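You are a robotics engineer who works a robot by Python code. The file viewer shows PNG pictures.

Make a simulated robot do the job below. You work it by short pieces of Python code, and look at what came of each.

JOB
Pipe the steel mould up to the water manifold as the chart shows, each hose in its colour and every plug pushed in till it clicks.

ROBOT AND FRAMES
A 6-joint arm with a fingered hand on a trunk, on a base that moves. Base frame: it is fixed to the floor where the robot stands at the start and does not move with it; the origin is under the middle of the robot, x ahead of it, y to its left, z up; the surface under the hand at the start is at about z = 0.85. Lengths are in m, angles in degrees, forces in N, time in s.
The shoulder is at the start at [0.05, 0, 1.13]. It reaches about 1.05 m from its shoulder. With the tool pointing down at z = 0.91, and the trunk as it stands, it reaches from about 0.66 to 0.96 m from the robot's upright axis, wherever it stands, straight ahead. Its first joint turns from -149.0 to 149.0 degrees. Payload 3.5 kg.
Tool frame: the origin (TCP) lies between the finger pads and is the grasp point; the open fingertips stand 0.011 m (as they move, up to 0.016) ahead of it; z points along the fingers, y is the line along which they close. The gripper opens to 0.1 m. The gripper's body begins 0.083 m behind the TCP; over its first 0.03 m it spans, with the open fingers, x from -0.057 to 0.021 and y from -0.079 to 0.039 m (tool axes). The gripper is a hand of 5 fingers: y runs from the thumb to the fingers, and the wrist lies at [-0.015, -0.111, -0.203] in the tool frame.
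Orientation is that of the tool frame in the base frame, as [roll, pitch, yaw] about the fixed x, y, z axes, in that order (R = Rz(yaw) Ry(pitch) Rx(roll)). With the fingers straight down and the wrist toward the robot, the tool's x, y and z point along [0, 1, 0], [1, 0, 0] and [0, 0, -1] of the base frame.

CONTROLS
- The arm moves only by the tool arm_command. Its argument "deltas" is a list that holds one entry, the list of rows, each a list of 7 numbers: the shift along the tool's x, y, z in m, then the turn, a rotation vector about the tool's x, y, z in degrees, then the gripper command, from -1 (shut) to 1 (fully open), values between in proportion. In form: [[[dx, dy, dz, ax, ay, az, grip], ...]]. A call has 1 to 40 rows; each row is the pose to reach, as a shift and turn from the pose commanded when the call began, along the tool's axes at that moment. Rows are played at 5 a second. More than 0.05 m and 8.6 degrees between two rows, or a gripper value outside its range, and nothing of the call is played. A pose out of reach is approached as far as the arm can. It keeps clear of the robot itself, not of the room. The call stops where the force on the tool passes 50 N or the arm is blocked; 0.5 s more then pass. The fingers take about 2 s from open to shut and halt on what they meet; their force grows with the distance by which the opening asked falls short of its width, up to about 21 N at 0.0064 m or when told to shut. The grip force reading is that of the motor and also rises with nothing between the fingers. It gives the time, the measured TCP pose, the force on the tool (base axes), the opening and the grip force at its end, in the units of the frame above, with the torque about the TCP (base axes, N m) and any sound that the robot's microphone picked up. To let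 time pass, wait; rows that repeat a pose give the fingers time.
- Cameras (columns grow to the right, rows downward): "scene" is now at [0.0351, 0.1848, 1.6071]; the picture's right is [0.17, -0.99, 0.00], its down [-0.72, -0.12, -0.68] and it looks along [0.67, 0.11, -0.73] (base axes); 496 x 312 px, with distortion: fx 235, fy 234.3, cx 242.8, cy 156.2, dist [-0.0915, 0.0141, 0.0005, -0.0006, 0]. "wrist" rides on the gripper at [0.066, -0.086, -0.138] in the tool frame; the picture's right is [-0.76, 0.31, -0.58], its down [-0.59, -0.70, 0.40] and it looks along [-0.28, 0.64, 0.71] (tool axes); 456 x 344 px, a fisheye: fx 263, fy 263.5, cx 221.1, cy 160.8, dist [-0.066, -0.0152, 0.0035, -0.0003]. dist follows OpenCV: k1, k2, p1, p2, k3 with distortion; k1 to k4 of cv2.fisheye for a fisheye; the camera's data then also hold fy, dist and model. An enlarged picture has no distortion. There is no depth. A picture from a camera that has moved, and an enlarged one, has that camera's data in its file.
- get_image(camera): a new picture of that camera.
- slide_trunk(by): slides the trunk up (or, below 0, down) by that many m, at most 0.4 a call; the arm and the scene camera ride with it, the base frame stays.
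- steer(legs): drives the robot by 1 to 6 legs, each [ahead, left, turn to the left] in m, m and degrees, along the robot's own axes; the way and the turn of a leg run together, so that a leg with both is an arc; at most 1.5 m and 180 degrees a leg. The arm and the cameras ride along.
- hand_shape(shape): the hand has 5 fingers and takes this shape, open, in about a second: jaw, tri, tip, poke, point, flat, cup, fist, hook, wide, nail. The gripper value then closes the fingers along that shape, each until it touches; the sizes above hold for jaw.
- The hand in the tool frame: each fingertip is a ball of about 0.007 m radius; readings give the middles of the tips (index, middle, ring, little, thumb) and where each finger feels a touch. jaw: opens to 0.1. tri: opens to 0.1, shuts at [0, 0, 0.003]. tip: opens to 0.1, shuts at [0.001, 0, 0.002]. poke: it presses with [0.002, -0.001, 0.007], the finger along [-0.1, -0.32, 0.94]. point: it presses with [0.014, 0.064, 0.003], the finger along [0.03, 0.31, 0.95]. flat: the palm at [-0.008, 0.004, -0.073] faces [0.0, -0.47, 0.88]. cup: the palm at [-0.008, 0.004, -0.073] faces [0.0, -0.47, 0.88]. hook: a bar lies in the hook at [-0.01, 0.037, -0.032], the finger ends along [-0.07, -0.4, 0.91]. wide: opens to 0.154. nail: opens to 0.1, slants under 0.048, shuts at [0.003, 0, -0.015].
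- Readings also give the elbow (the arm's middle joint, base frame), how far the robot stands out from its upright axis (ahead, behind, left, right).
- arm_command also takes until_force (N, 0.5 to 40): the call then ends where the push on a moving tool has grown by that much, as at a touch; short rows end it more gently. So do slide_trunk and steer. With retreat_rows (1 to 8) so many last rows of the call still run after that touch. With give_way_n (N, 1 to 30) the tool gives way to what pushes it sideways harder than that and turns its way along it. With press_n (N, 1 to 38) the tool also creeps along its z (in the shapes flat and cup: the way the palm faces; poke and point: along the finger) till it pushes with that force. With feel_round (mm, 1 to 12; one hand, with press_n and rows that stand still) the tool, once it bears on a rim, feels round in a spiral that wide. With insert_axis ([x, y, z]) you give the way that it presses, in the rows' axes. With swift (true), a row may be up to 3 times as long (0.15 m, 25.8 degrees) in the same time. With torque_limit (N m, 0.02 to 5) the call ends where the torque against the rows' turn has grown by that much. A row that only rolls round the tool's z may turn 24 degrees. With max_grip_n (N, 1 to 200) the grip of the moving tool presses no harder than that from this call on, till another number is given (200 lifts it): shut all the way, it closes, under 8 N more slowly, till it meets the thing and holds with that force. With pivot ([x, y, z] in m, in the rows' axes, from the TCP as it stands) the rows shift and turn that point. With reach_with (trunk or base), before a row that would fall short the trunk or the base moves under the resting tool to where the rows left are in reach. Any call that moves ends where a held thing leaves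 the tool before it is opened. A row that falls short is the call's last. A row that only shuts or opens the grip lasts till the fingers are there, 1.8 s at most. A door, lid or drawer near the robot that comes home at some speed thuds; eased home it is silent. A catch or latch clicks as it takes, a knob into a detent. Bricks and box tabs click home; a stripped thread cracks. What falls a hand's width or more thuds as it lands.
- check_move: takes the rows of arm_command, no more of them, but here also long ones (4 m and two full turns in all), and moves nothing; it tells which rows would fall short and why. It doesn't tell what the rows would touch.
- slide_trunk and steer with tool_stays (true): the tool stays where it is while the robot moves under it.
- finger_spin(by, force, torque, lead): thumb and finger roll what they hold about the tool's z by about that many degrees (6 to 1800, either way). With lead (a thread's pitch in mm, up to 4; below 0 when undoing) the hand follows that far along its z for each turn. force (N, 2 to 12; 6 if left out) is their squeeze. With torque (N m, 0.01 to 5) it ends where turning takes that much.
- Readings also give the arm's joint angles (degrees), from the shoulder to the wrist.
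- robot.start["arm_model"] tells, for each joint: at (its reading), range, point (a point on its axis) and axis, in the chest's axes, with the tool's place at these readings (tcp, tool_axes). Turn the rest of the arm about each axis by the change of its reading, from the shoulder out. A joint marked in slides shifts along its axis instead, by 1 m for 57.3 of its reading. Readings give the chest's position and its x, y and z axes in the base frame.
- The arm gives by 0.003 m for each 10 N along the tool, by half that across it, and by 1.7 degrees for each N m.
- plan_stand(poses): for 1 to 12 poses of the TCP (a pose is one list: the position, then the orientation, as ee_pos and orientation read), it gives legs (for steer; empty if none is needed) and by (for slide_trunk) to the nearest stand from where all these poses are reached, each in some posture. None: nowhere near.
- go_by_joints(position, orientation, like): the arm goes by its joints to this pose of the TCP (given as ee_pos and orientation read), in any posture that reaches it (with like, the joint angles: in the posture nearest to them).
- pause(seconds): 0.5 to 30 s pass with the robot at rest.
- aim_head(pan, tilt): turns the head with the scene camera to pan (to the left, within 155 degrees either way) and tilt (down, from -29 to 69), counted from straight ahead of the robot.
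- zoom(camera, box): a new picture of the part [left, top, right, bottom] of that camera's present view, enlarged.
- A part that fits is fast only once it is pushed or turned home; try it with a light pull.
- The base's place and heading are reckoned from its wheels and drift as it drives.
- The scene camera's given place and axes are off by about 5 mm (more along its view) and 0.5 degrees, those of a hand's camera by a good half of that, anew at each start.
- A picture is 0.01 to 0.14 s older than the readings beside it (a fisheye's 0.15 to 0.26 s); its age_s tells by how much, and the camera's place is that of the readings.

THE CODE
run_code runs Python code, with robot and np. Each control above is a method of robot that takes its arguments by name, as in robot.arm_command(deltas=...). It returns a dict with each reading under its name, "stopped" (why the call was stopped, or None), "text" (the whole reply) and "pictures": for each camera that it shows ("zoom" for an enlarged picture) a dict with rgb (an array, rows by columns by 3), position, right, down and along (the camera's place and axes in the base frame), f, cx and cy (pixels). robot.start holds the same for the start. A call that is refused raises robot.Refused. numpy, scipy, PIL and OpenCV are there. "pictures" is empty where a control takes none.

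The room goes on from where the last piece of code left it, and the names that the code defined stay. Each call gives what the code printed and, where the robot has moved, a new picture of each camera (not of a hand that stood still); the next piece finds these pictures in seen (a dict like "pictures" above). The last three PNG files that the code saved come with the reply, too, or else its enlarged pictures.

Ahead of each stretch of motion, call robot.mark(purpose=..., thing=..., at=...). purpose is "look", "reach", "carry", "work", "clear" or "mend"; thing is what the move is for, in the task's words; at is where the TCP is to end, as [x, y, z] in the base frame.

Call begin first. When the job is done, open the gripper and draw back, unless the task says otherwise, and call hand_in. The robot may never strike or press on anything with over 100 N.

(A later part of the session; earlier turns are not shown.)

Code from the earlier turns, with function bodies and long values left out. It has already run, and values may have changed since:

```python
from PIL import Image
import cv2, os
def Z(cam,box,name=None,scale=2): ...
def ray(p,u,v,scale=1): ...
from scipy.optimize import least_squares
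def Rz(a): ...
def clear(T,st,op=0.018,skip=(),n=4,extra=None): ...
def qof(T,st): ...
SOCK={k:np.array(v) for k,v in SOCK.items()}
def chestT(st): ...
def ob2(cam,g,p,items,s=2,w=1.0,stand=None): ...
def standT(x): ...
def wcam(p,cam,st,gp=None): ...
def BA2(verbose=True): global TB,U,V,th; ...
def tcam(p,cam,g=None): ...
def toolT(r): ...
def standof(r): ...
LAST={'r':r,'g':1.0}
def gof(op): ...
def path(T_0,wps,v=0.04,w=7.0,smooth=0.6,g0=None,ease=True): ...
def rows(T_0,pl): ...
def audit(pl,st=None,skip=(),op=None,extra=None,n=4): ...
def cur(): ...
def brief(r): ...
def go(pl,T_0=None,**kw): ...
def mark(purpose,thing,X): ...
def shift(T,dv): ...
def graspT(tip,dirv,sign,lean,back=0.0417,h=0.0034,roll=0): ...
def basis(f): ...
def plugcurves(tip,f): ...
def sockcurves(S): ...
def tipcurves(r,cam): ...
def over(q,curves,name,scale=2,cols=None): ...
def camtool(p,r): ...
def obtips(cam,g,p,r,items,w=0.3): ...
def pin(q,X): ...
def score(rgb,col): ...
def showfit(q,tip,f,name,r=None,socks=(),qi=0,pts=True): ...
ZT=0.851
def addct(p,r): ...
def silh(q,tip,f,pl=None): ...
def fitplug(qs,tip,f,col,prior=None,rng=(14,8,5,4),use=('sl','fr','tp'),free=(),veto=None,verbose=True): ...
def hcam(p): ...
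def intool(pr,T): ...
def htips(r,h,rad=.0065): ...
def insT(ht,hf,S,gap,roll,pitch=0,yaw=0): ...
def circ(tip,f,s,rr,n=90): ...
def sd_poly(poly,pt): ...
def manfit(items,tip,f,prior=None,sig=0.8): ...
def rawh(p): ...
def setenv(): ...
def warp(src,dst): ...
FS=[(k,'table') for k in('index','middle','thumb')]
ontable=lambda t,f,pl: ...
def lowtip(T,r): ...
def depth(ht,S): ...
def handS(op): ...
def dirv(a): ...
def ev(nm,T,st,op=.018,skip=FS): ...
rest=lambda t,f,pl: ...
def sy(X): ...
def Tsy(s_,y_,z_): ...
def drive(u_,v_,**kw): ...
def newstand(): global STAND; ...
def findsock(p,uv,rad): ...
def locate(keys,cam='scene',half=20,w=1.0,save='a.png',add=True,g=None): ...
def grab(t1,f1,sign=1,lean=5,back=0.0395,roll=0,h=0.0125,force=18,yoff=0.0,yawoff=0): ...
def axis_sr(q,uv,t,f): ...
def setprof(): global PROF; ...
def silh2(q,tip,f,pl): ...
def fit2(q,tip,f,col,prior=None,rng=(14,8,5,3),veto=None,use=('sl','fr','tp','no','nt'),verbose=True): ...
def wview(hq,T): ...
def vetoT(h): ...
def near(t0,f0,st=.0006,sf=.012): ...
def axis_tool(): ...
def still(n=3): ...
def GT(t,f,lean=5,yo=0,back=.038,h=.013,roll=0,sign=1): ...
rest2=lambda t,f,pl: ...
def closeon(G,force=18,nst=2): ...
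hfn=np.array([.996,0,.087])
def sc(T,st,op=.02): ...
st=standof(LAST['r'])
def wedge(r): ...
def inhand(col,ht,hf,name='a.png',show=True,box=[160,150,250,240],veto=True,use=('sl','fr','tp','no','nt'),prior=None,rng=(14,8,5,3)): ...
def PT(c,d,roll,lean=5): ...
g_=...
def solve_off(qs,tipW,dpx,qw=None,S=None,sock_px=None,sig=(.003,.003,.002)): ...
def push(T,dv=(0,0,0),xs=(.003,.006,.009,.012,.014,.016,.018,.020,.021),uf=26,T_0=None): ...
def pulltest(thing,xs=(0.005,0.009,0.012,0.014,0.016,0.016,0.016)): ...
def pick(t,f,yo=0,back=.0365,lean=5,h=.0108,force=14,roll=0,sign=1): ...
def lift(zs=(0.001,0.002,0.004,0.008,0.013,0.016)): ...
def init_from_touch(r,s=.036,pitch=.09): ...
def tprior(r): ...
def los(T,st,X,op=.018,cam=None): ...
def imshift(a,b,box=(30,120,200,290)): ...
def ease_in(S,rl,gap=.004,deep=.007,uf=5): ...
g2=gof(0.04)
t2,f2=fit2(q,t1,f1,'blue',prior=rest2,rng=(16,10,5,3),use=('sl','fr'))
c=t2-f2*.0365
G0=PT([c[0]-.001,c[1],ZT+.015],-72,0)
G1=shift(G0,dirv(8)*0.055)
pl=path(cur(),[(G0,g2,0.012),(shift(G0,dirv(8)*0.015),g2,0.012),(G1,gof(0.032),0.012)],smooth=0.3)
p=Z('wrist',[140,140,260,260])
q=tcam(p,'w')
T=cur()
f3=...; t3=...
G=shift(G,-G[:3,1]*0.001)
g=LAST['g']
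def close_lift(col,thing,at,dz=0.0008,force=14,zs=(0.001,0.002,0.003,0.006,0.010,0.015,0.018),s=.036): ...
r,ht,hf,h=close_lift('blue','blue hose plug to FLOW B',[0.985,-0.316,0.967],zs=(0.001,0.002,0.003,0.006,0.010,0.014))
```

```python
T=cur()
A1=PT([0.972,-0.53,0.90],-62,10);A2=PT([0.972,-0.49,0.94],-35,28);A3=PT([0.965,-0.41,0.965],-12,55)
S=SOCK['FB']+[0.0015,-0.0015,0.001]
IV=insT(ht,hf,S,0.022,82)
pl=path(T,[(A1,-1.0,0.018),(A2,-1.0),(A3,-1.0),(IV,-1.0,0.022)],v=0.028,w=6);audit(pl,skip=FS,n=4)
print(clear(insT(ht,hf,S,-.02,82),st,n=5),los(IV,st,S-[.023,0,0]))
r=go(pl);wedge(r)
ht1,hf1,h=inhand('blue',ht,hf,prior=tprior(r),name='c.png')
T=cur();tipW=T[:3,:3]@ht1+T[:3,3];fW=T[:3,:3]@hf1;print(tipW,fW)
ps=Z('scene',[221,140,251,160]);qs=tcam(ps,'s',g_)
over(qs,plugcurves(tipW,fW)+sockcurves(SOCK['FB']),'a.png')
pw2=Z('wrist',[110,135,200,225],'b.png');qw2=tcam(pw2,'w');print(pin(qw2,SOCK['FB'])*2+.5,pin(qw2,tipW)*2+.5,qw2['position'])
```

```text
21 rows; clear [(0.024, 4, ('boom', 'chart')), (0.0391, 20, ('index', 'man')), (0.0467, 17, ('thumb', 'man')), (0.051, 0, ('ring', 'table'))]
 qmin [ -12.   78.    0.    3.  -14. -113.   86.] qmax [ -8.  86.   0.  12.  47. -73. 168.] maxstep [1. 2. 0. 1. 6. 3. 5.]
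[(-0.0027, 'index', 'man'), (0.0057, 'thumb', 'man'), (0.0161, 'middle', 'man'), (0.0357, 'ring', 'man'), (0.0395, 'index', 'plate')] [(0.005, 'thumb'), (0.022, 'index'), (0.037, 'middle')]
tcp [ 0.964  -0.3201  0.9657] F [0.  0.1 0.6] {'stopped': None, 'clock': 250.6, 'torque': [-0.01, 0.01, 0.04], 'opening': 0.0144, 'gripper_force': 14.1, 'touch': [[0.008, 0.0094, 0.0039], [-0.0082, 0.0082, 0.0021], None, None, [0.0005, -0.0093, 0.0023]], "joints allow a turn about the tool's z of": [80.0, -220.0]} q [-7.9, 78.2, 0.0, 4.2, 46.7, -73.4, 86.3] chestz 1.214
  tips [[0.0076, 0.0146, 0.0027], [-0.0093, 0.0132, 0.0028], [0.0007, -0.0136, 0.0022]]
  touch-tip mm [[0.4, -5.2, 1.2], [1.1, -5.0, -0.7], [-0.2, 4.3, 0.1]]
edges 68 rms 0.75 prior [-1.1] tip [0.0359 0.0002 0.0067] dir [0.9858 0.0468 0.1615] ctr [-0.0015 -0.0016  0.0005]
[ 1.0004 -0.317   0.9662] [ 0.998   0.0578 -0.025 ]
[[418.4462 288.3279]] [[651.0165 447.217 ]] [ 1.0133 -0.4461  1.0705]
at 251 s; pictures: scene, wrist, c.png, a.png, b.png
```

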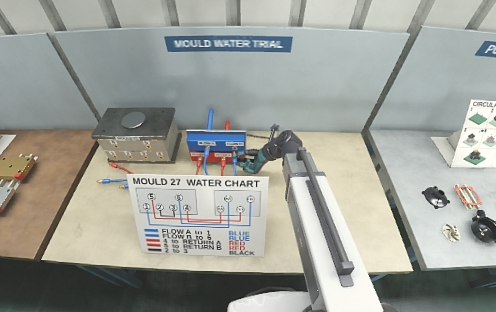

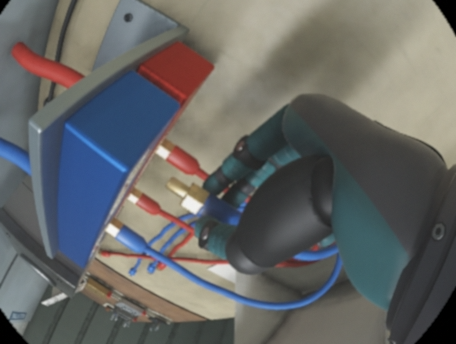

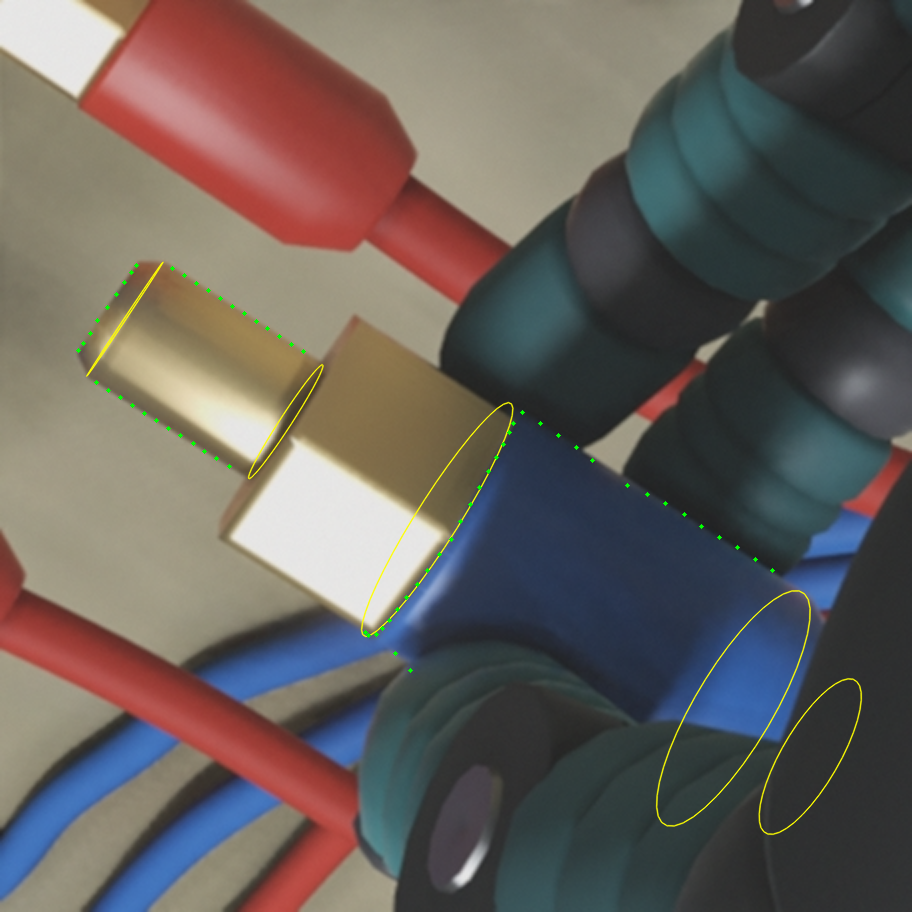

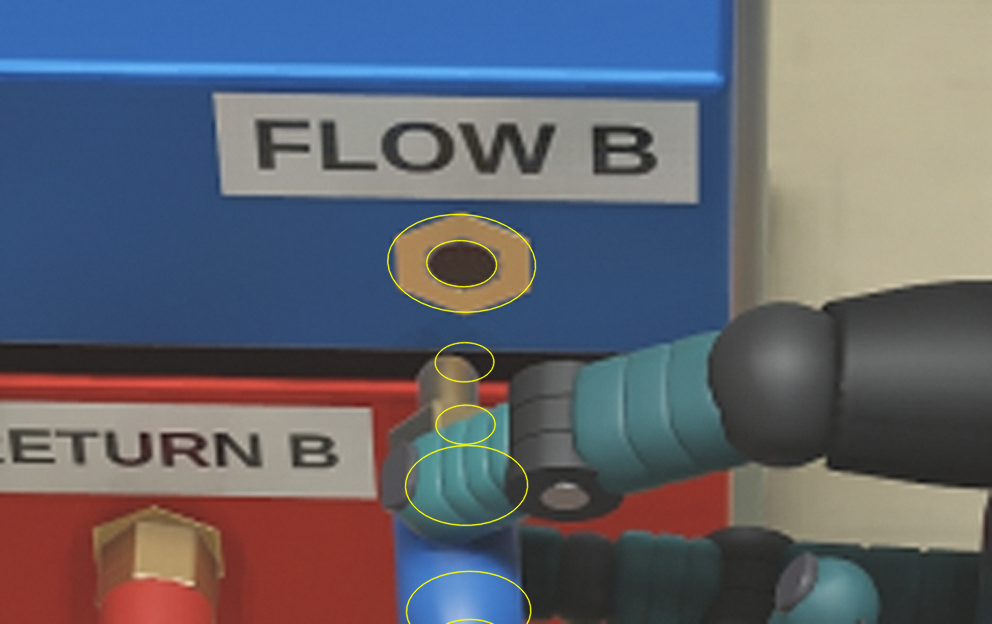

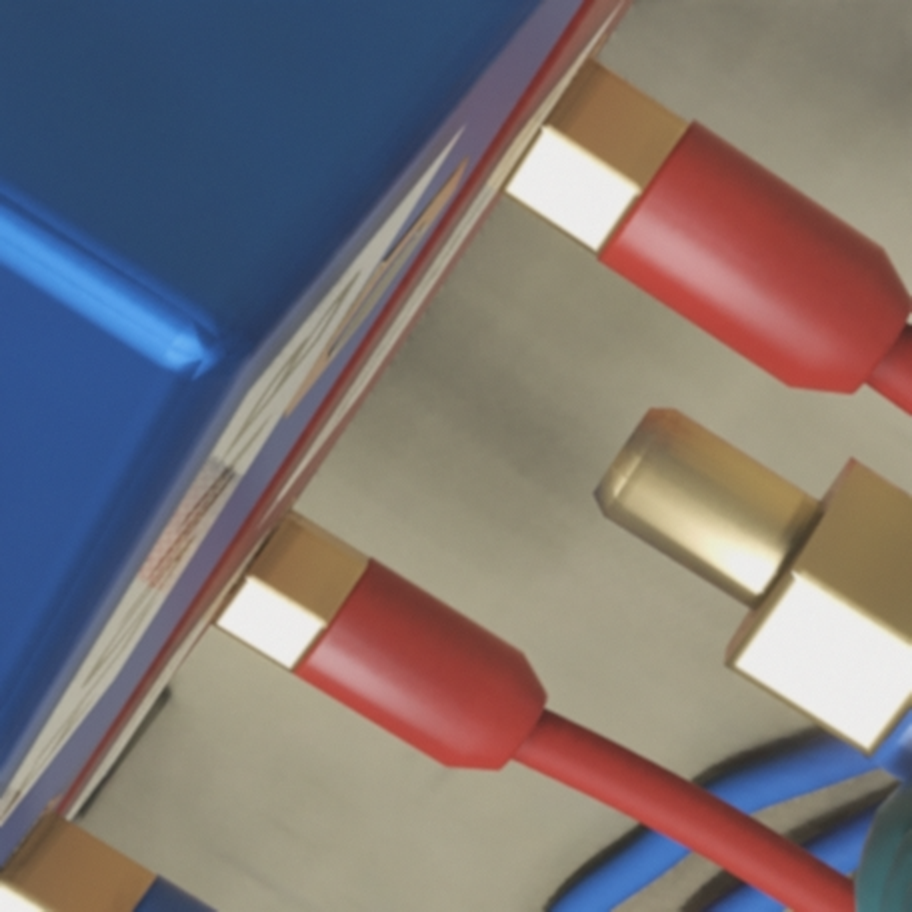

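```python
ht,hf=ht1,hf1
def relsolve(K,tipW,qw=None,nose_px=None,sock_px=None,qs=None,dpx=None,sig=(.003,.003,.002)):
    D0=SOCK[K]-tipW
    def f(D):
        o=list((D-D0)/np.array(sig))
        if qw is not None:
            o_,d_=ray(qw,*nose_px,2);t0=o_+d_*((tipW-o_)@d_)/(d_@d_)
            o+=list((pin(qw,t0+D)[0]*2+.5-np.array(sock_px))/3.0)
        if qs is not None: o+=list(((pin(qs,SOCK[K]-D)[0]-pin(qs,tipW)[0])*2-np.array(dpx))/2.0)
        return np.array(o)
    s=least_squares(f,D0,x_scale=.001);print('D',s.x,'vs model',s.x-D0,'res',s.fun.round(1));return s.x
D=relsolve('FB',tipW,qw2,(621.5,452),(377,285.5),qs,(-16,15))
S=tipW+D
I=insT(ht,hf,S,0.004,82);print(clear(insT(ht,hf,SOCK['FB'],-.019,82),st,n=3))
r=go(path(cur(),[(I,-1.0,0.008)],w=3));wedge(r)
ht1,hf1,h=inhand('blue',ht,hf,prior=tprior(r),show=False)
T=cur();tipW=T[:3,:3]@ht1+T[:3,3];fW=T[:3,:3]@hf1;print(tipW,fW)
ps=Z('scene',[224,141,248,157]);qs=tcam(ps,'s',g_)
over(qs,plugcurves(SOCK['FB']-[.004,0,0],fW)+sockcurves(SOCK['FB']),'a.png')
Image.fromarray(cv2.resize(ps['rgb'],None,fx=2,fy=2,interpolation=cv2.INTER_CUBIC)).save('c.png')
pw2=Z('wrist',[130,150,200,220],'b.png');qw2=tcam(pw2,'w')
```

```text
D [ 0.0199 -0.0011  0.0007] vs model [ 0.0008 -0.0025  0.0021] res [ 0.3 -0.8  1.  -0.6  0.1 -0.3 -1. ]
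[(0.0014, 'index', 'man'), (0.0099, 'thumb', 'man'), (0.0191, 'middle', 'man')]
tcp [ 0.9794 -0.3199  0.9651] F [-0.1  0.3 -0.8] {'stopped': None, 'clock': 252.1, 'torque': [-0.02, 0.01, 0.05], 'opening': 0.0145, 'gripper_force': 14.1, 'touch': [[0.008, 0.0086, 0.0052], [-0.0079, 0.0078, 0.002], None, None, [0.0016, -0.0088, 0.0032]], "joints allow a turn about the tool's z of": [100.0, -230.0]} q [-8.4, 78.2, 0.0, 4.3, 46.6, -69.7, 88.0] chestz 1.214
  tips [[0.0076, 0.0146, 0.0027], [-0.0093, 0.0132, 0.0028], [0.0007, -0.0136, 0.0022]]
  touch-tip mm [[0.4, -6.0, 2.5], [1.4, -5.4, -0.8], [0.9, 4.8, 1.0]]
edges 64 rms 0.62 prior [-1.6] tip [0.0358 0.0005 0.0075] dir [0.9786 0.0645 0.1954] ctr [-0.0014 -0.0019  0.0001]
[ 1.0159 -0.3181  0.966 ] [ 0.9992  0.0336 -0.0234]
at 254 s; pictures: scene, wrist, a.png, c.png, b.png
```

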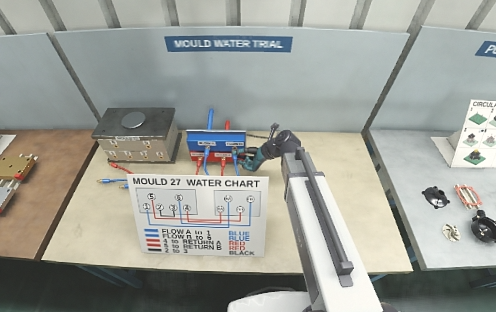

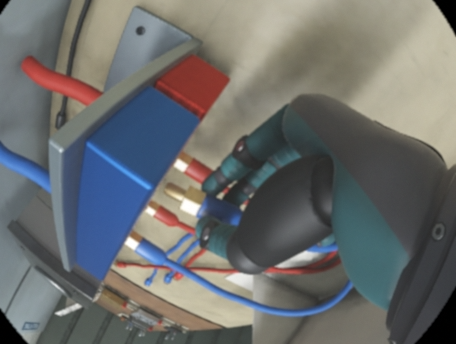

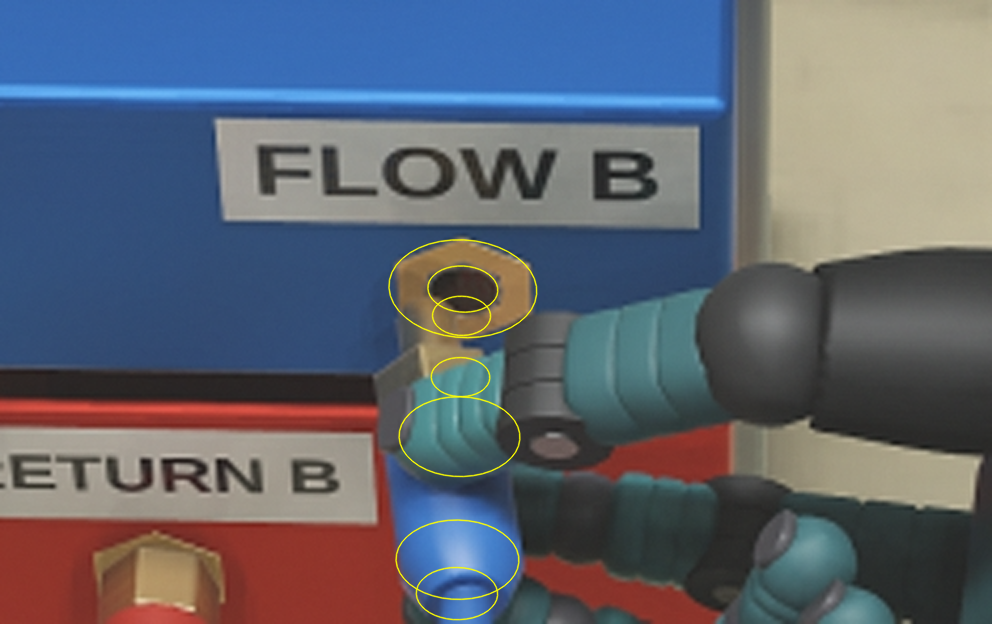

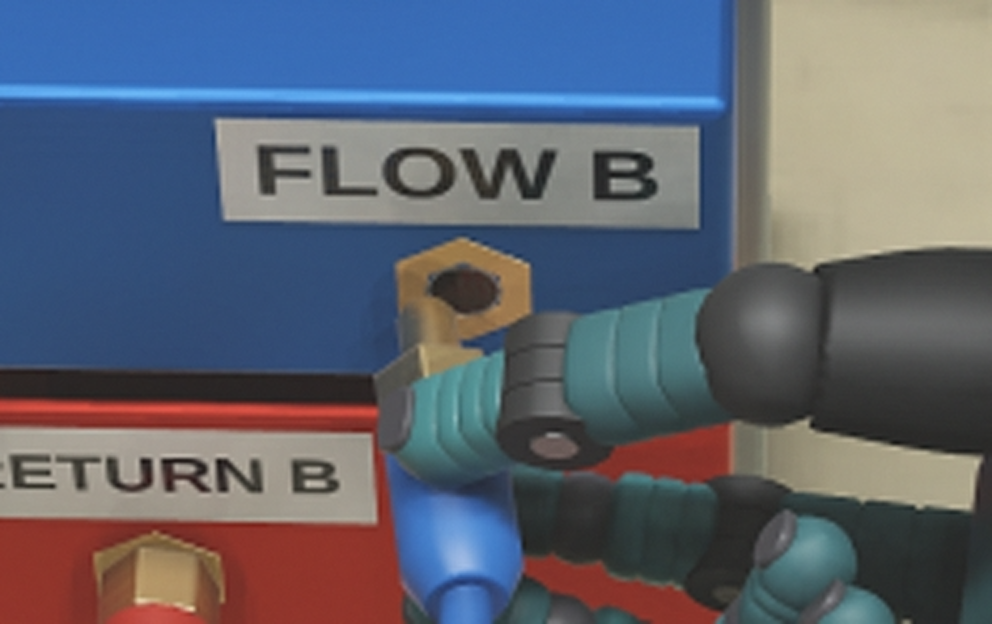

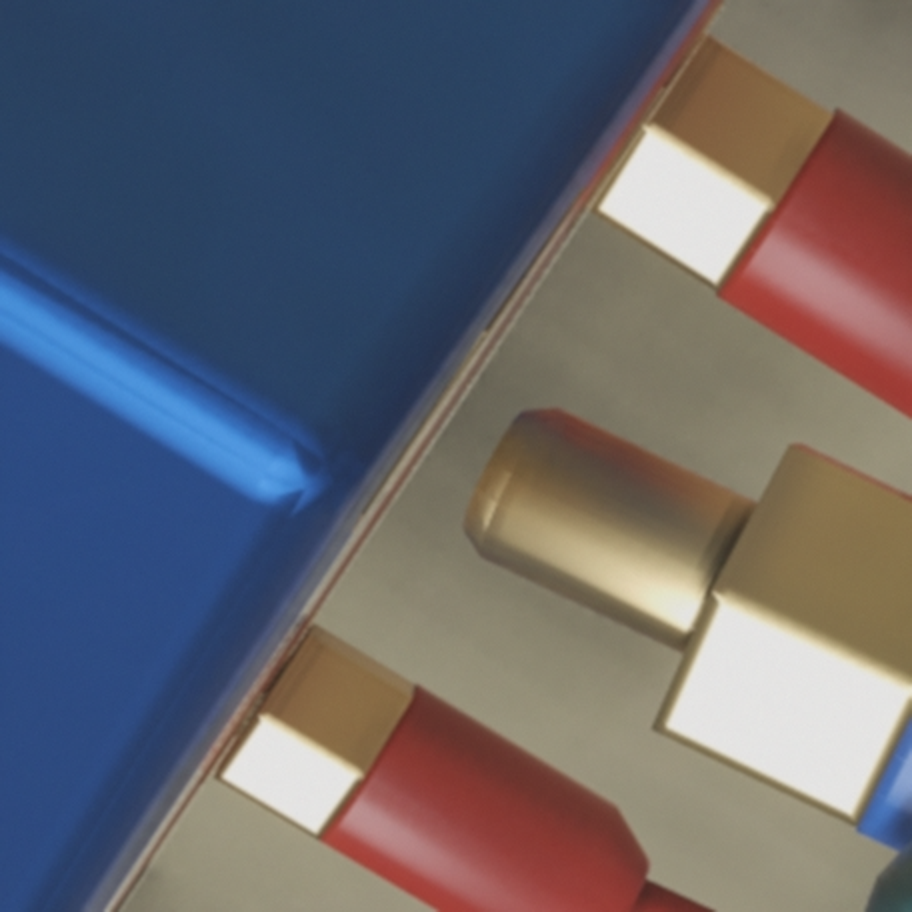

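```python
p=Z('wrist',[160,150,250,240]);h=hcam(p)
ps=Z('scene',[224,141,248,157],'c.png');qs=tcam(ps,'s',g_)
pw2=Z('wrist',[130,150,200,220],'b.png');qw2=tcam(pw2,'w')
ht2,hf2=fit2(h,ht1+[-.001,0,.003],hf1+[0,0,.1],'blue',veto=vetoT(h),prior=tprior(LAST['r']),rng=(20,14,8,5,3));showfit(h,ht2,hf2,'a.png')
print(T[:3,:3]@ht2+T[:3,3],T[:3,:3]@hf2)
```

```text
edges 61 rms 0.5 prior [-0.1] tip [ 0.0321 -0.0015  0.0169] dir [ 0.8923 -0.013   0.4513] ctr [-0.0018 -0.001  -0.0002]
[ 1.0137 -0.308   0.9665] [0.9513 0.3081 0.0133]
at 258 s; pictures: c.png, b.png, a.png
```

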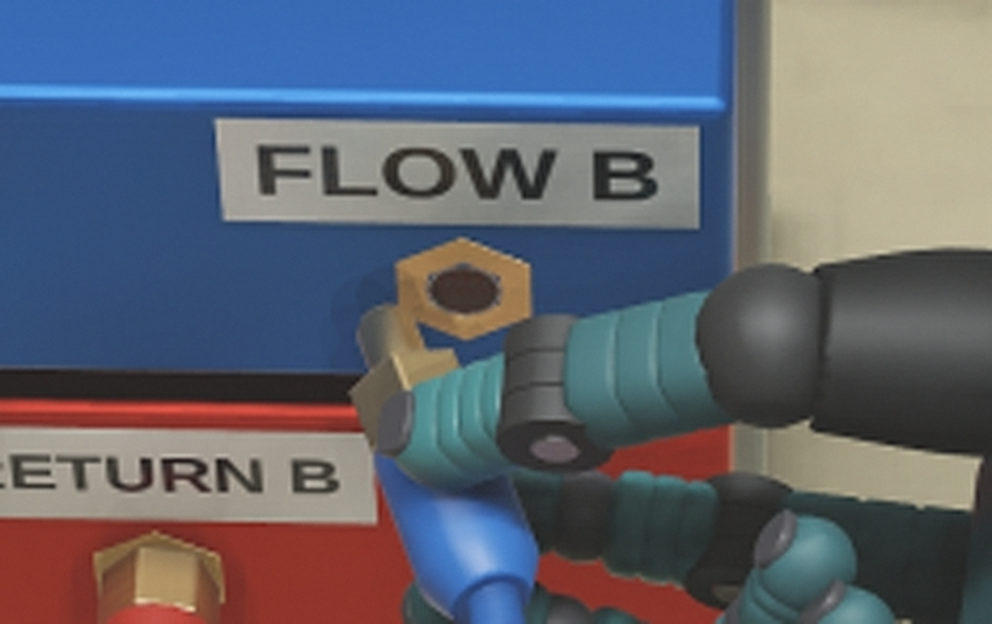

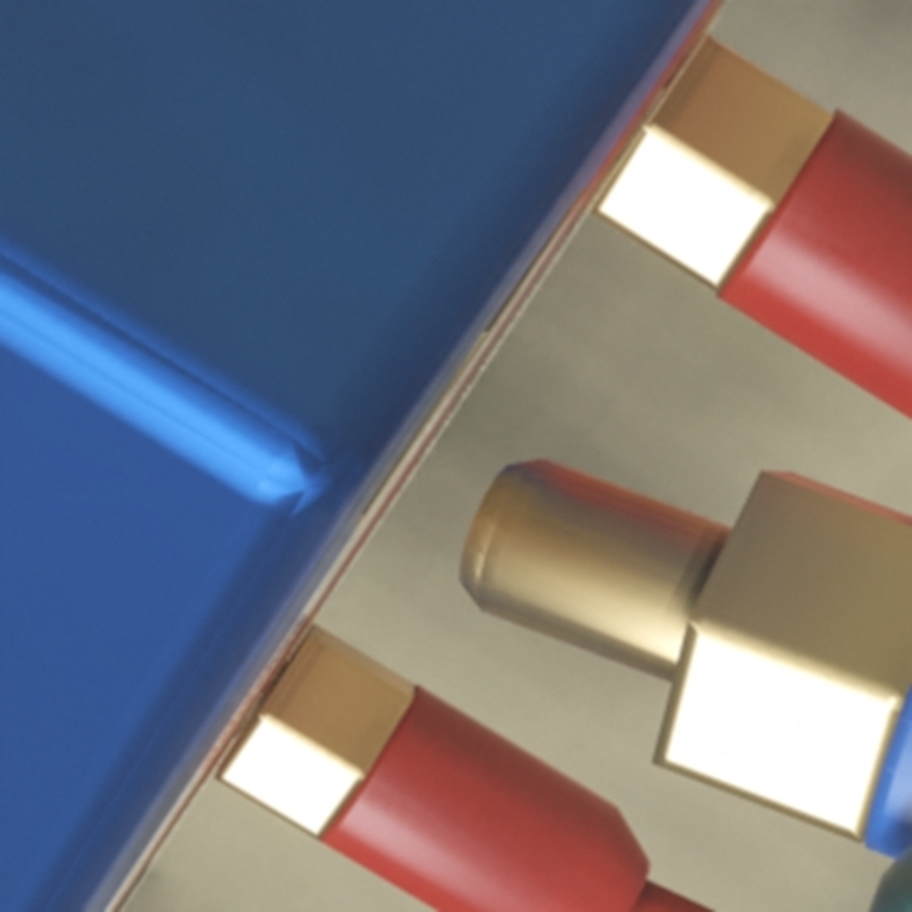

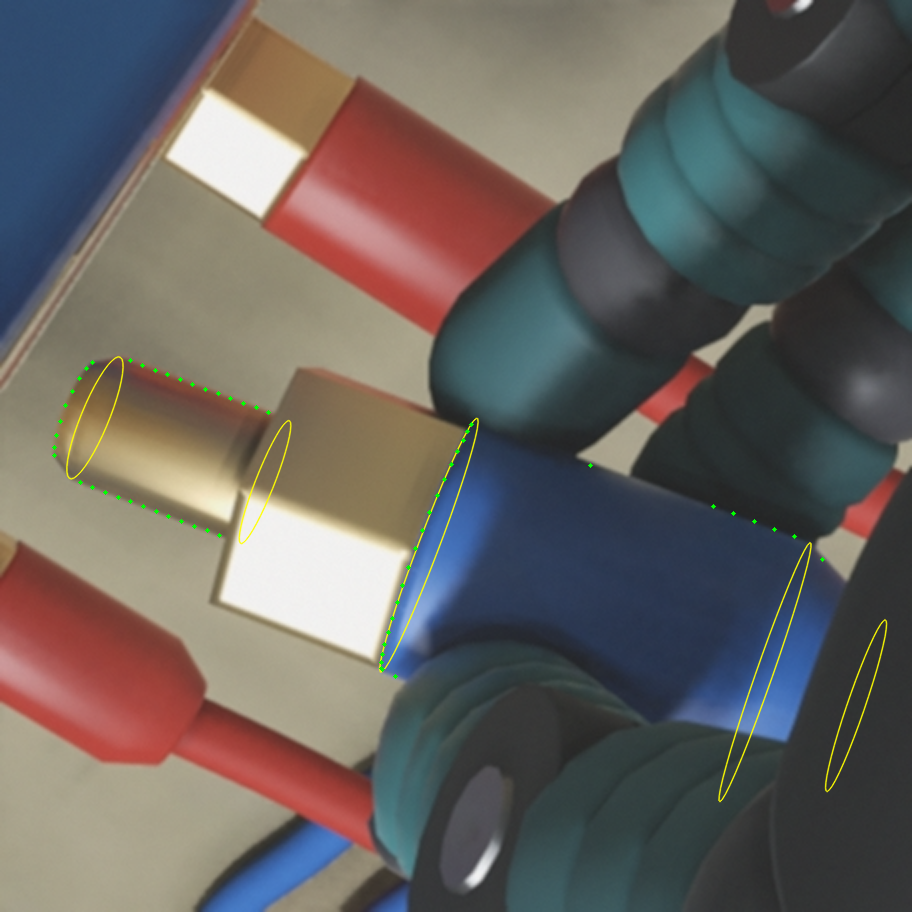

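```python
mark('mend','blue hose plug, set down for a new grip',[0.995,-0.525,0.872])
B1_=PT([0.968,-0.40,0.955],0,62);B2_=PT([0.98,-0.48,0.925],-15,30);B3_=PT([0.992,-0.52,0.89],-45,8);B4_=PT([0.995,-0.525,0.8725],-56,0)
pl=path(cur(),[(B1_,-1.0),(B2_,-1.0),(B3_,-1.0),(B4_,-1.0,0.015)],v=0.04,w=8)
r=go(pl);wedge(r)
audit(pl,skip=FS,n=3)
p=Z('wrist',[140,140,260,260],'a.png')
```

```text
tcp [ 0.9959 -0.524   0.8708] F [-0.3  0.  -0.4] {'stopped': None, 'clock': 261.7, 'torque': [-0.03, -0.02, -0.04], 'opening': 0.0131, 'gripper_force': 13.8, 'touch': [[0.0084, 0.0082, 0.0051], [-0.0082, 0.0073, 0.0029], None, None, [-0.0001, -0.0085, 0.0031]], "joints allow a turn about the tool's z of": [20.0, -320.0]} q [-12.9, 78.4, 0.0, 12.9, -19.9, -110.0, 155.2] chestz 1.214
  tips [[0.0081, 0.0124, 0.0031], [-0.0089, 0.0132, 0.0045], [0.0017, -0.013, 0.0031]]
  touch-tip mm [[0.3, -4.2, 2.0], [0.7, -5.9, -1.6], [-1.8, 4.5, 0.0]]
16 rows; clear [(0.01, 12, ('boom', 'chart')), (0.0251, 0, ('index', 'man')), (0.0327, 15, ('wrist', 'plate'))]
 qmin [ -13.   78.    0.    4.  -20. -110.   89.] qmax [ -6.  84.   0.  13.  44. -71. 155.] maxstep [1. 2. 0. 1. 8. 5. 6.]
at 262 s; pictures: scene, wrist, a.png
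```

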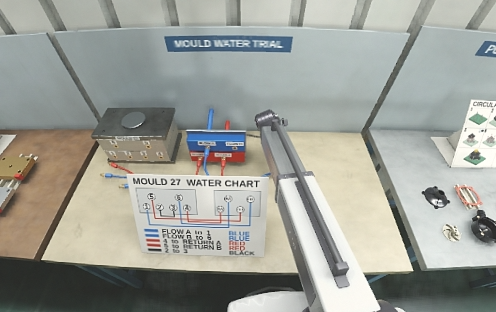

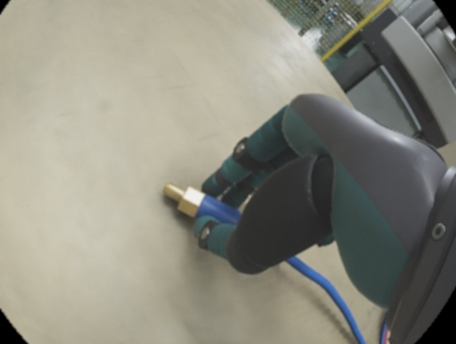

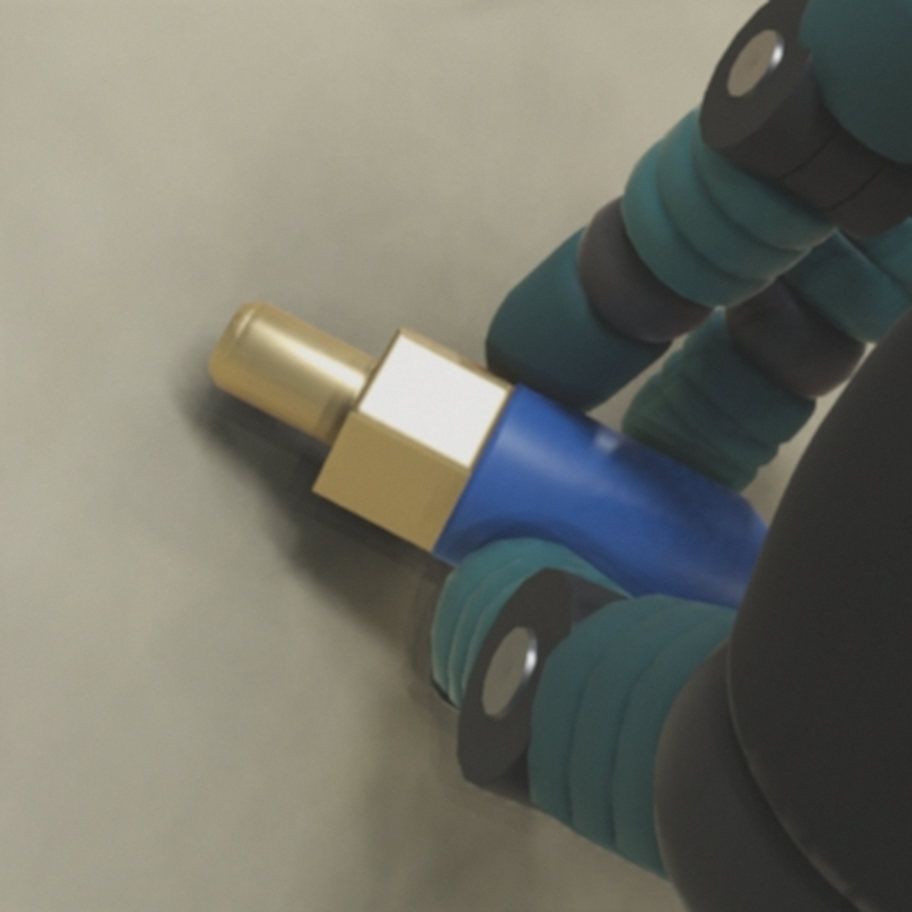

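```python
T=cur();dz=T[2,3]-(ZT+0.0098)
pl=[(shift(T,[0,0,-dz*f_]),-1.0) for f_ in (0,0.15,.35,.55,.75,.9,1,1,1)]
r=go(pl,max_grip_n=3);wedge(r)
p=Z('wrist',[140,140,260,260]);q=tcam(p,'w');T=cur()
t3,f3=fit2(q,T[:3,3]+T[:3,0]*.035+[0,0,-.005],dirv(-57),'blue',prior=rest2,rng=(30,20,10,5,3),use=('sl','fr'));showfit(q,t3,f3,'a.png',r=r)
print(np.degrees(np.arctan2(f3[1],f3[0])),'in tool',T[:3,:3].T@(t3-f3*.0365-T[:3,3]))
```

```text
tcp [ 0.9953 -0.5234  0.8652] F [ 1.9 -0.   6.8] {'stopped': None, 'clock': 267.5, 'mean force': [0.62, 0.12, 7.02], 'torque': [0.0, -0.06, -0.03], 'opening': 0.0132, 'gripper_force': 3.0, 'touch': [[0.0092, 0.0078, 0.005], [-0.0093, 0.008, 0.0055], None, None, [-0.0002, -0.0099, 0.0053]], "joints allow a turn about the tool's z of": [20.0, -320.0]} q [-12.9, 77.8, 0.0, 13.0, -19.8, -109.3, 155.3] chestz 1.2141
  tips [[0.0082, 0.0145, 0.0036], [-0.0089, 0.0132, 0.0045], [0.001, -0.0166, 0.0026]]
  touch-tip mm [[1.0, -6.7, 1.4], [-0.4, -5.2, 1.0], [-1.2, 6.7, 2.7]]
edges 18 rms 0.54 prior [-0.   0.1] tip [ 1.0183 -0.5543  0.8598] dir [ 0.4796 -0.877  -0.0281] ctr [ 1.0001 -0.521   0.8608]
-61.32835229243219 in tool [ 0.0018 -0.0051  0.0046]
at 268 s; pictures: scene, wrist, a.png
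```

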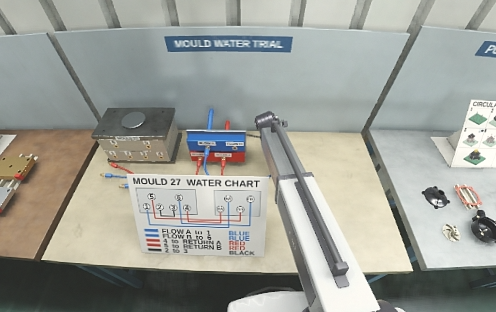

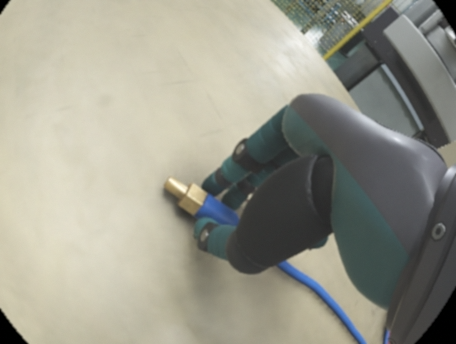

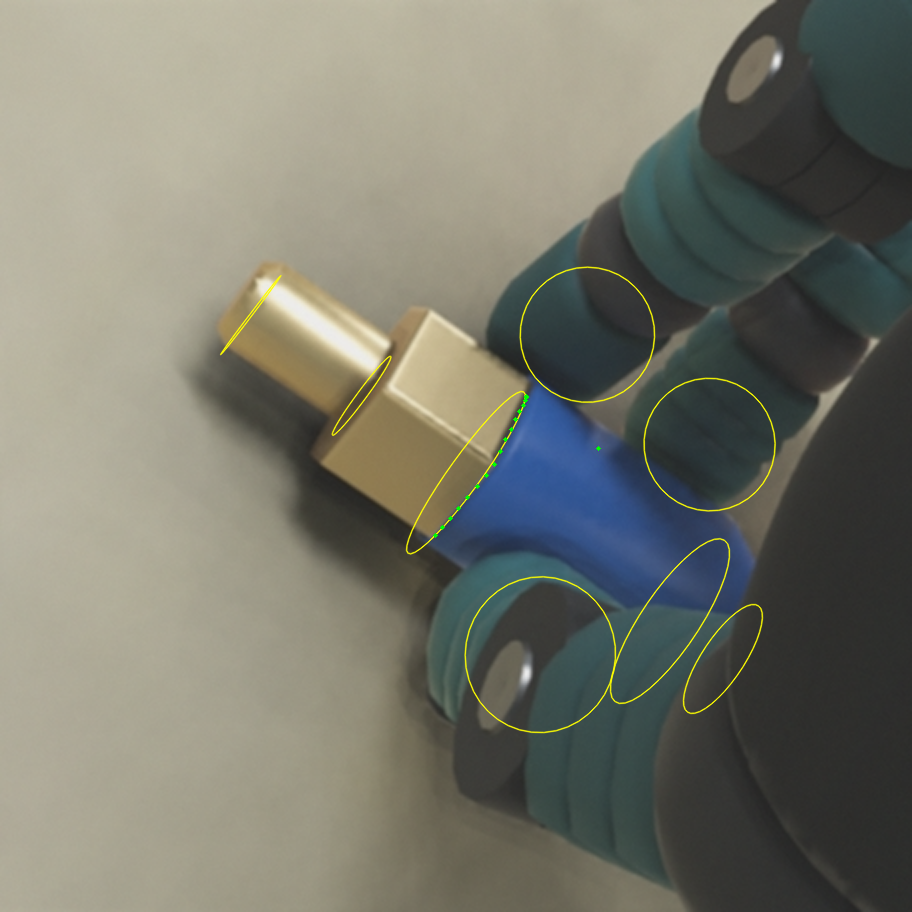

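```python
T=LAST['cmd'];g=gof(0.025)
T1=shift(T,-T[:3,0]*0.001)
r=go([(T1,g)]*3,T_0=T,max_grip_n=14);wedge(r)
p=Z('wrist',[140,140,260,260]);q=tcam(p,'w');T=cur()
t3,f3=fit2(q,T[:3,3]+T[:3,0]*.036+[0,0,-.003],dirv(-60),'blue',prior=rest2,rng=(30,20,10,5,3),use=('sl','fr'));showfit(q,t3,f3,'a.png',r=r)
print(np.degrees(np.arctan2(f3[1],f3[0])),'in tool',T[:3,:3].T@(t3-f3*.0365-T[:3,3]))
```

```text
tcp [ 0.9952 -0.5218  0.8626] F [0.6 0.3 2.1] {'stopped': None, 'clock': 268.6, 'mean force': [0.88, -0.73, 2.84], 'torque': [0.01, 0.04, 0.0], 'opening': 0.0247, 'gripper_force': 0.0, 'touch': [None, [-0.0132, 0.0181, 0.0107], None, None, None], "joints allow a turn about the tool's z of": [20.0, -320.0]} q [-13.0, 77.7, 0.0, 13.0, -19.7, -109.3, 155.4] chestz 1.214
  tips [[0.0092, 0.0201, 0.0038], [-0.0093, 0.0169, 0.0028], [0.0014, -0.021, 0.0034]]
  touch-tip mm [None, [-3.9, 1.2, 7.9], None]
edges 11 rms 0.86 prior [-0.1  0.2] tip [ 1.0111 -0.5523  0.8598] dir [ 0.417  -0.9086 -0.0253] ctr [ 0.9953 -0.5178  0.8607]
-65.34791185789885 in tool [-0.0019 -0.0021  0.0017]
at 269 s; pictures: scene, wrist, a.png
```

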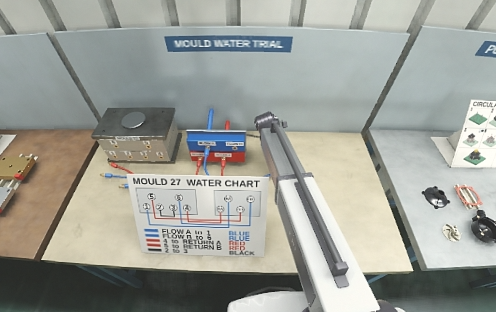

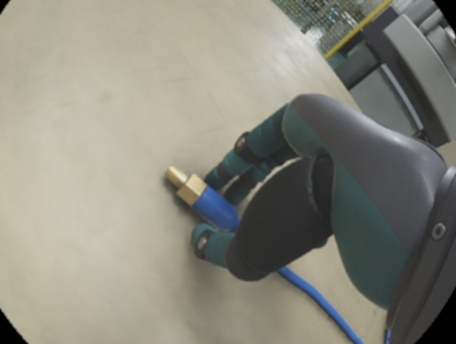

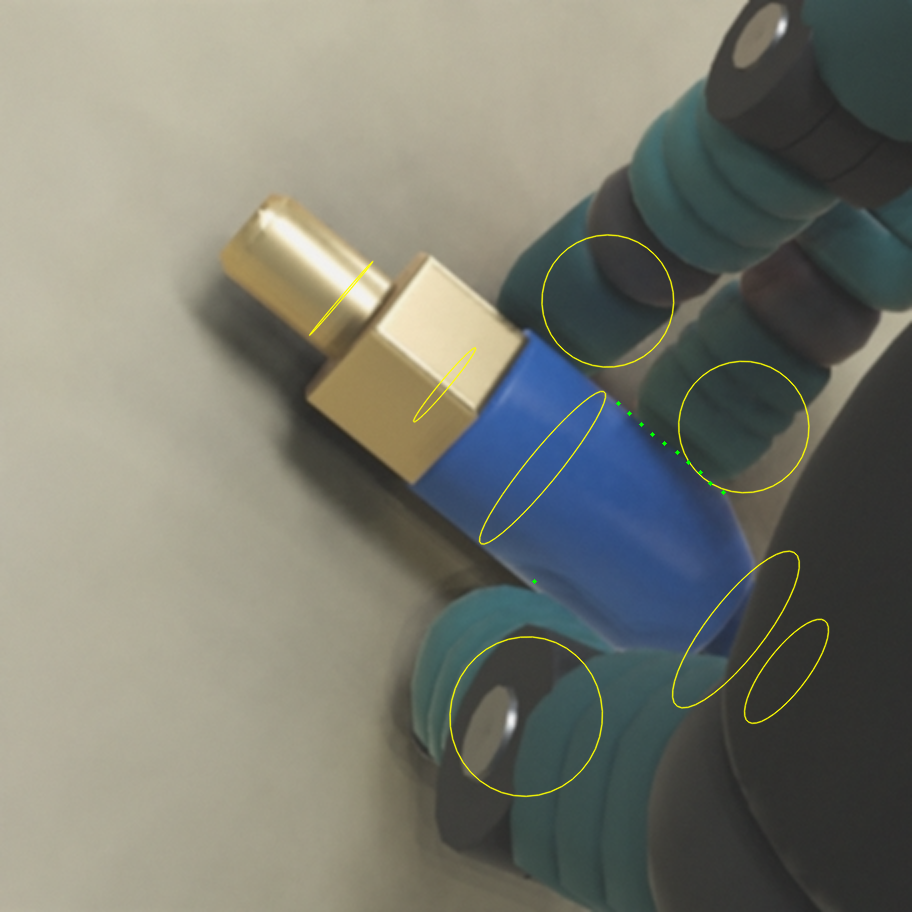

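```python
h=hcam(p);T=cur()
zt=lambda t,f,pl:[((t-f*t[0])[2]-0.0024)/.0004,(f[2]-.09)/.02]
t_,f_=fit2(h,np.array([.036,.005,.006]),np.array([.98,.17,.09]),'blue',prior=zt,rng=(20,14,8,5,3));showfit(h,t_,f_,'b.png')
yaw=np.degrees(np.arctan2(f_[1],f_[0]));c_=t_-f_*.0365;print(yaw,c_)
Tc=LAST['cmd'];G=Tc.copy();G[:3,:3]=Rz(-min(yaw,8)*0.7)@Tc[:3,:3];dxy=Tc[:3,:3]@np.array([c_[0],c_[1]*.5,0]);G[:2,3]+=dxy[:2];G[2,3]-=0.0005
assert abs(yaw)<20 and np.linalg.norm(c_[:2])<.006
r=go([(G,LAST['g'])],T_0=Tc)
r,ht,hf,h=close_lift('blue','blue hose plug to FLOW B',[0.985,-0.316,0.967],dz=0.0002,force=20,zs=(0.001,0.002,0.003,0.006,0.010,0.014))
```

```text
edges 85 rms 0.86 prior [-2.1 -1.3] tip [0.0401 0.0041 0.0042] dir [0.9916 0.112  0.0649] ctr [ 0.0024 -0.0002  0.0017]
6.443625446961682 [ 0.0039 -0.      0.0018]
tcp [ 0.9966 -0.5254  0.8623] F [-0.4  0.7  5. ] {'stopped': None, 'clock': 269.4, 'torque': [0.04, 0.18, -0.04], 'opening': 0.027, 'gripper_force': 0.1, 'touch': [None, [-0.013, 0.022, 0.0113], None, None, None], "joints allow a turn about the tool's z of": [10.0, -320.0]} q [-12.0, 77.8, 0.0, 13.4, -17.2, -110.9, 158.9] chestz 1.2141
  tips [[0.0092, 0.0193, 0.0037], [-0.0085, 0.0207, 0.0044], [0.0014, -0.021, 0.0034]]
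tcp [ 0.9966 -0.5258  0.8626] F [-0.1  1.   3.5] {'stopped': None, 'clock': 271.1, 'mean force': [-1.1, -0.78, 4.2], 'torque': [0.0, 0.03, -0.03], 'opening': 0.013, 'gripper_force': 20.1, 'touch': [[0.0094, 0.0084, 0.003], [-0.0077, 0.0068, 0.0053], None, None, [0.0, -0.0111, 0.0037]], "joints allow a turn about the tool's z of": [10.0, -320.0]} q [-12.0, 77.8, 0.0, 13.4, -17.4, -110.8, 158.9] chestz 1.214
  tips [[0.0082, 0.0124, 0.0036], [-0.0083, 0.0102, 0.0029], [-0.0001, -0.0155, 0.0024]]
  touch-tip mm [[1.2, -4.0, -0.6], [0.6, -3.4, 2.4], [0.1, 4.4, 1.3]]
tcp [ 0.996  -0.5283  0.8752] F [ 0.2 -0.4 -1.2] {'stopped': None, 'clock': 272.8, 'torque': [-0.03, -0.01, -0.04], 'opening': 0.012, 'gripper_force': 19.8, 'touch': [[0.0082, 0.0085, 0.0033], [-0.0061, 0.0057, 0.0029], None, None, [-0.0002, -0.0111, 0.0029]], "joints allow a turn about the tool's z of": [10.0, -320.0]} q [-11.9, 78.8, 0.0, 13.3, -17.6, -111.7, 158.5] chestz 1.214
  tips [[0.0089, 0.0115, 0.0029], [-0.007, 0.0118, 0.0033], [-0.0001, -0.0155, 0.0024]]
  touch-tip mm [[-0.7, -3.0, 0.4], [0.9, -6.1, -0.4], [-0.1, 4.4, 0.5]]
edges 71 rms 0.89 prior [-0.6] tip [ 0.0396 -0.001   0.004 ] dir [0.9969 0.0503 0.0613] ctr [ 0.0017 -0.0029  0.0017]
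at 273 s; pictures: scene, wrist, b.png, a.png
```

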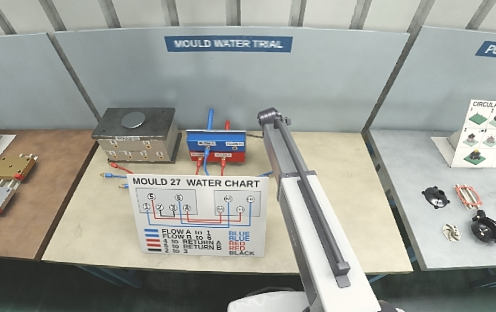

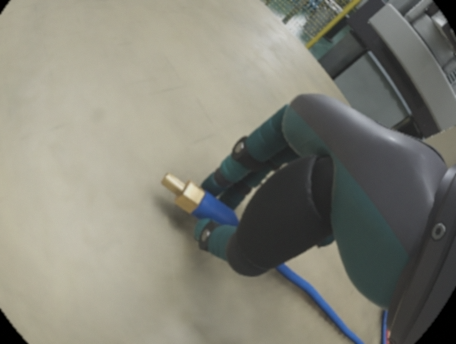

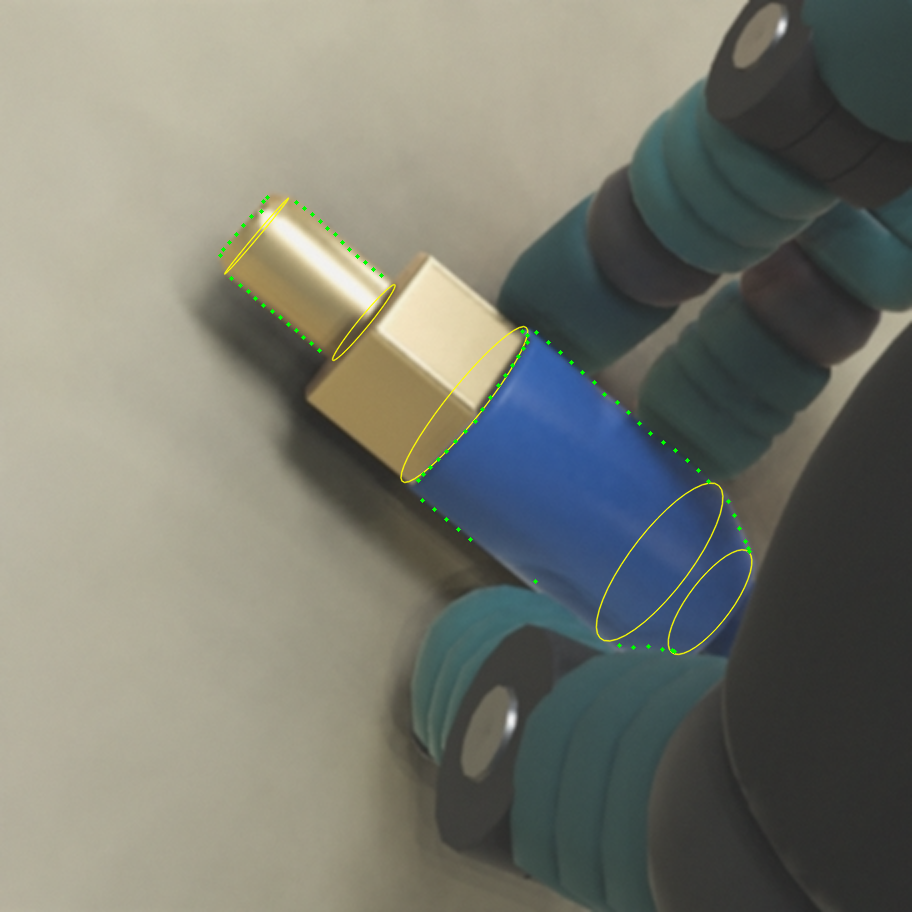

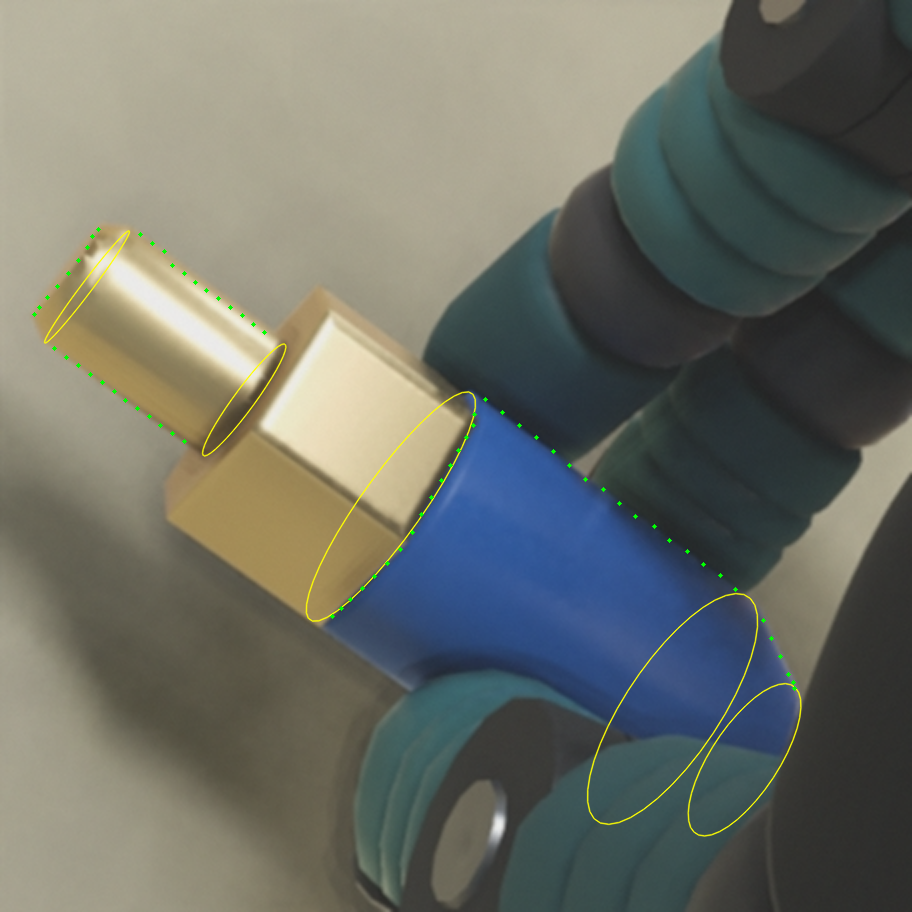

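```python
T=cur()
A1=PT([0.985,-0.50,0.895],-50,18);A2=PT([0.975,-0.44,0.915],-32,38);A3=PT([0.962,-0.385,0.955],-12,40)
S=SOCK['FB']+[0.0015,-0.001,0.002]
IV=insT(ht,hf,S,0.026,38)
pl=path(T,[(A1,-1.0,0.018),(A2,-1.0),(A3,-1.0),(IV,-1.0,0.022)],v=0.026,w=6);audit(pl,skip=FS,n=4)
print(clear(insT(ht,hf,SOCK['FB'],-.02,38),st,n=5))
```

```text
17 rows; clear [(0.0095, 6, ('boom', 'chart')), (0.0445, 0, ('wrist', 'plate')), (0.046, 16, ('index', 'man')), (0.0479, 12, ('thumb', 'man'))]
 qmin [ -23.   79.    0.    4.  -17. -111.  109.] qmax [-12.  88.   0.  13.   1. -80. 158.] maxstep [2. 1. 0. 1. 2. 4. 5.]
[(0.0016, 'index', 'man'), (0.0122, 'thumb', 'man'), (0.0209, 'middle', 'man'), (0.0279, 'palm', 'man'), (0.0387, 'boom', 'chart')]
at 273 s; pictures: none, as the robot has not moved
```

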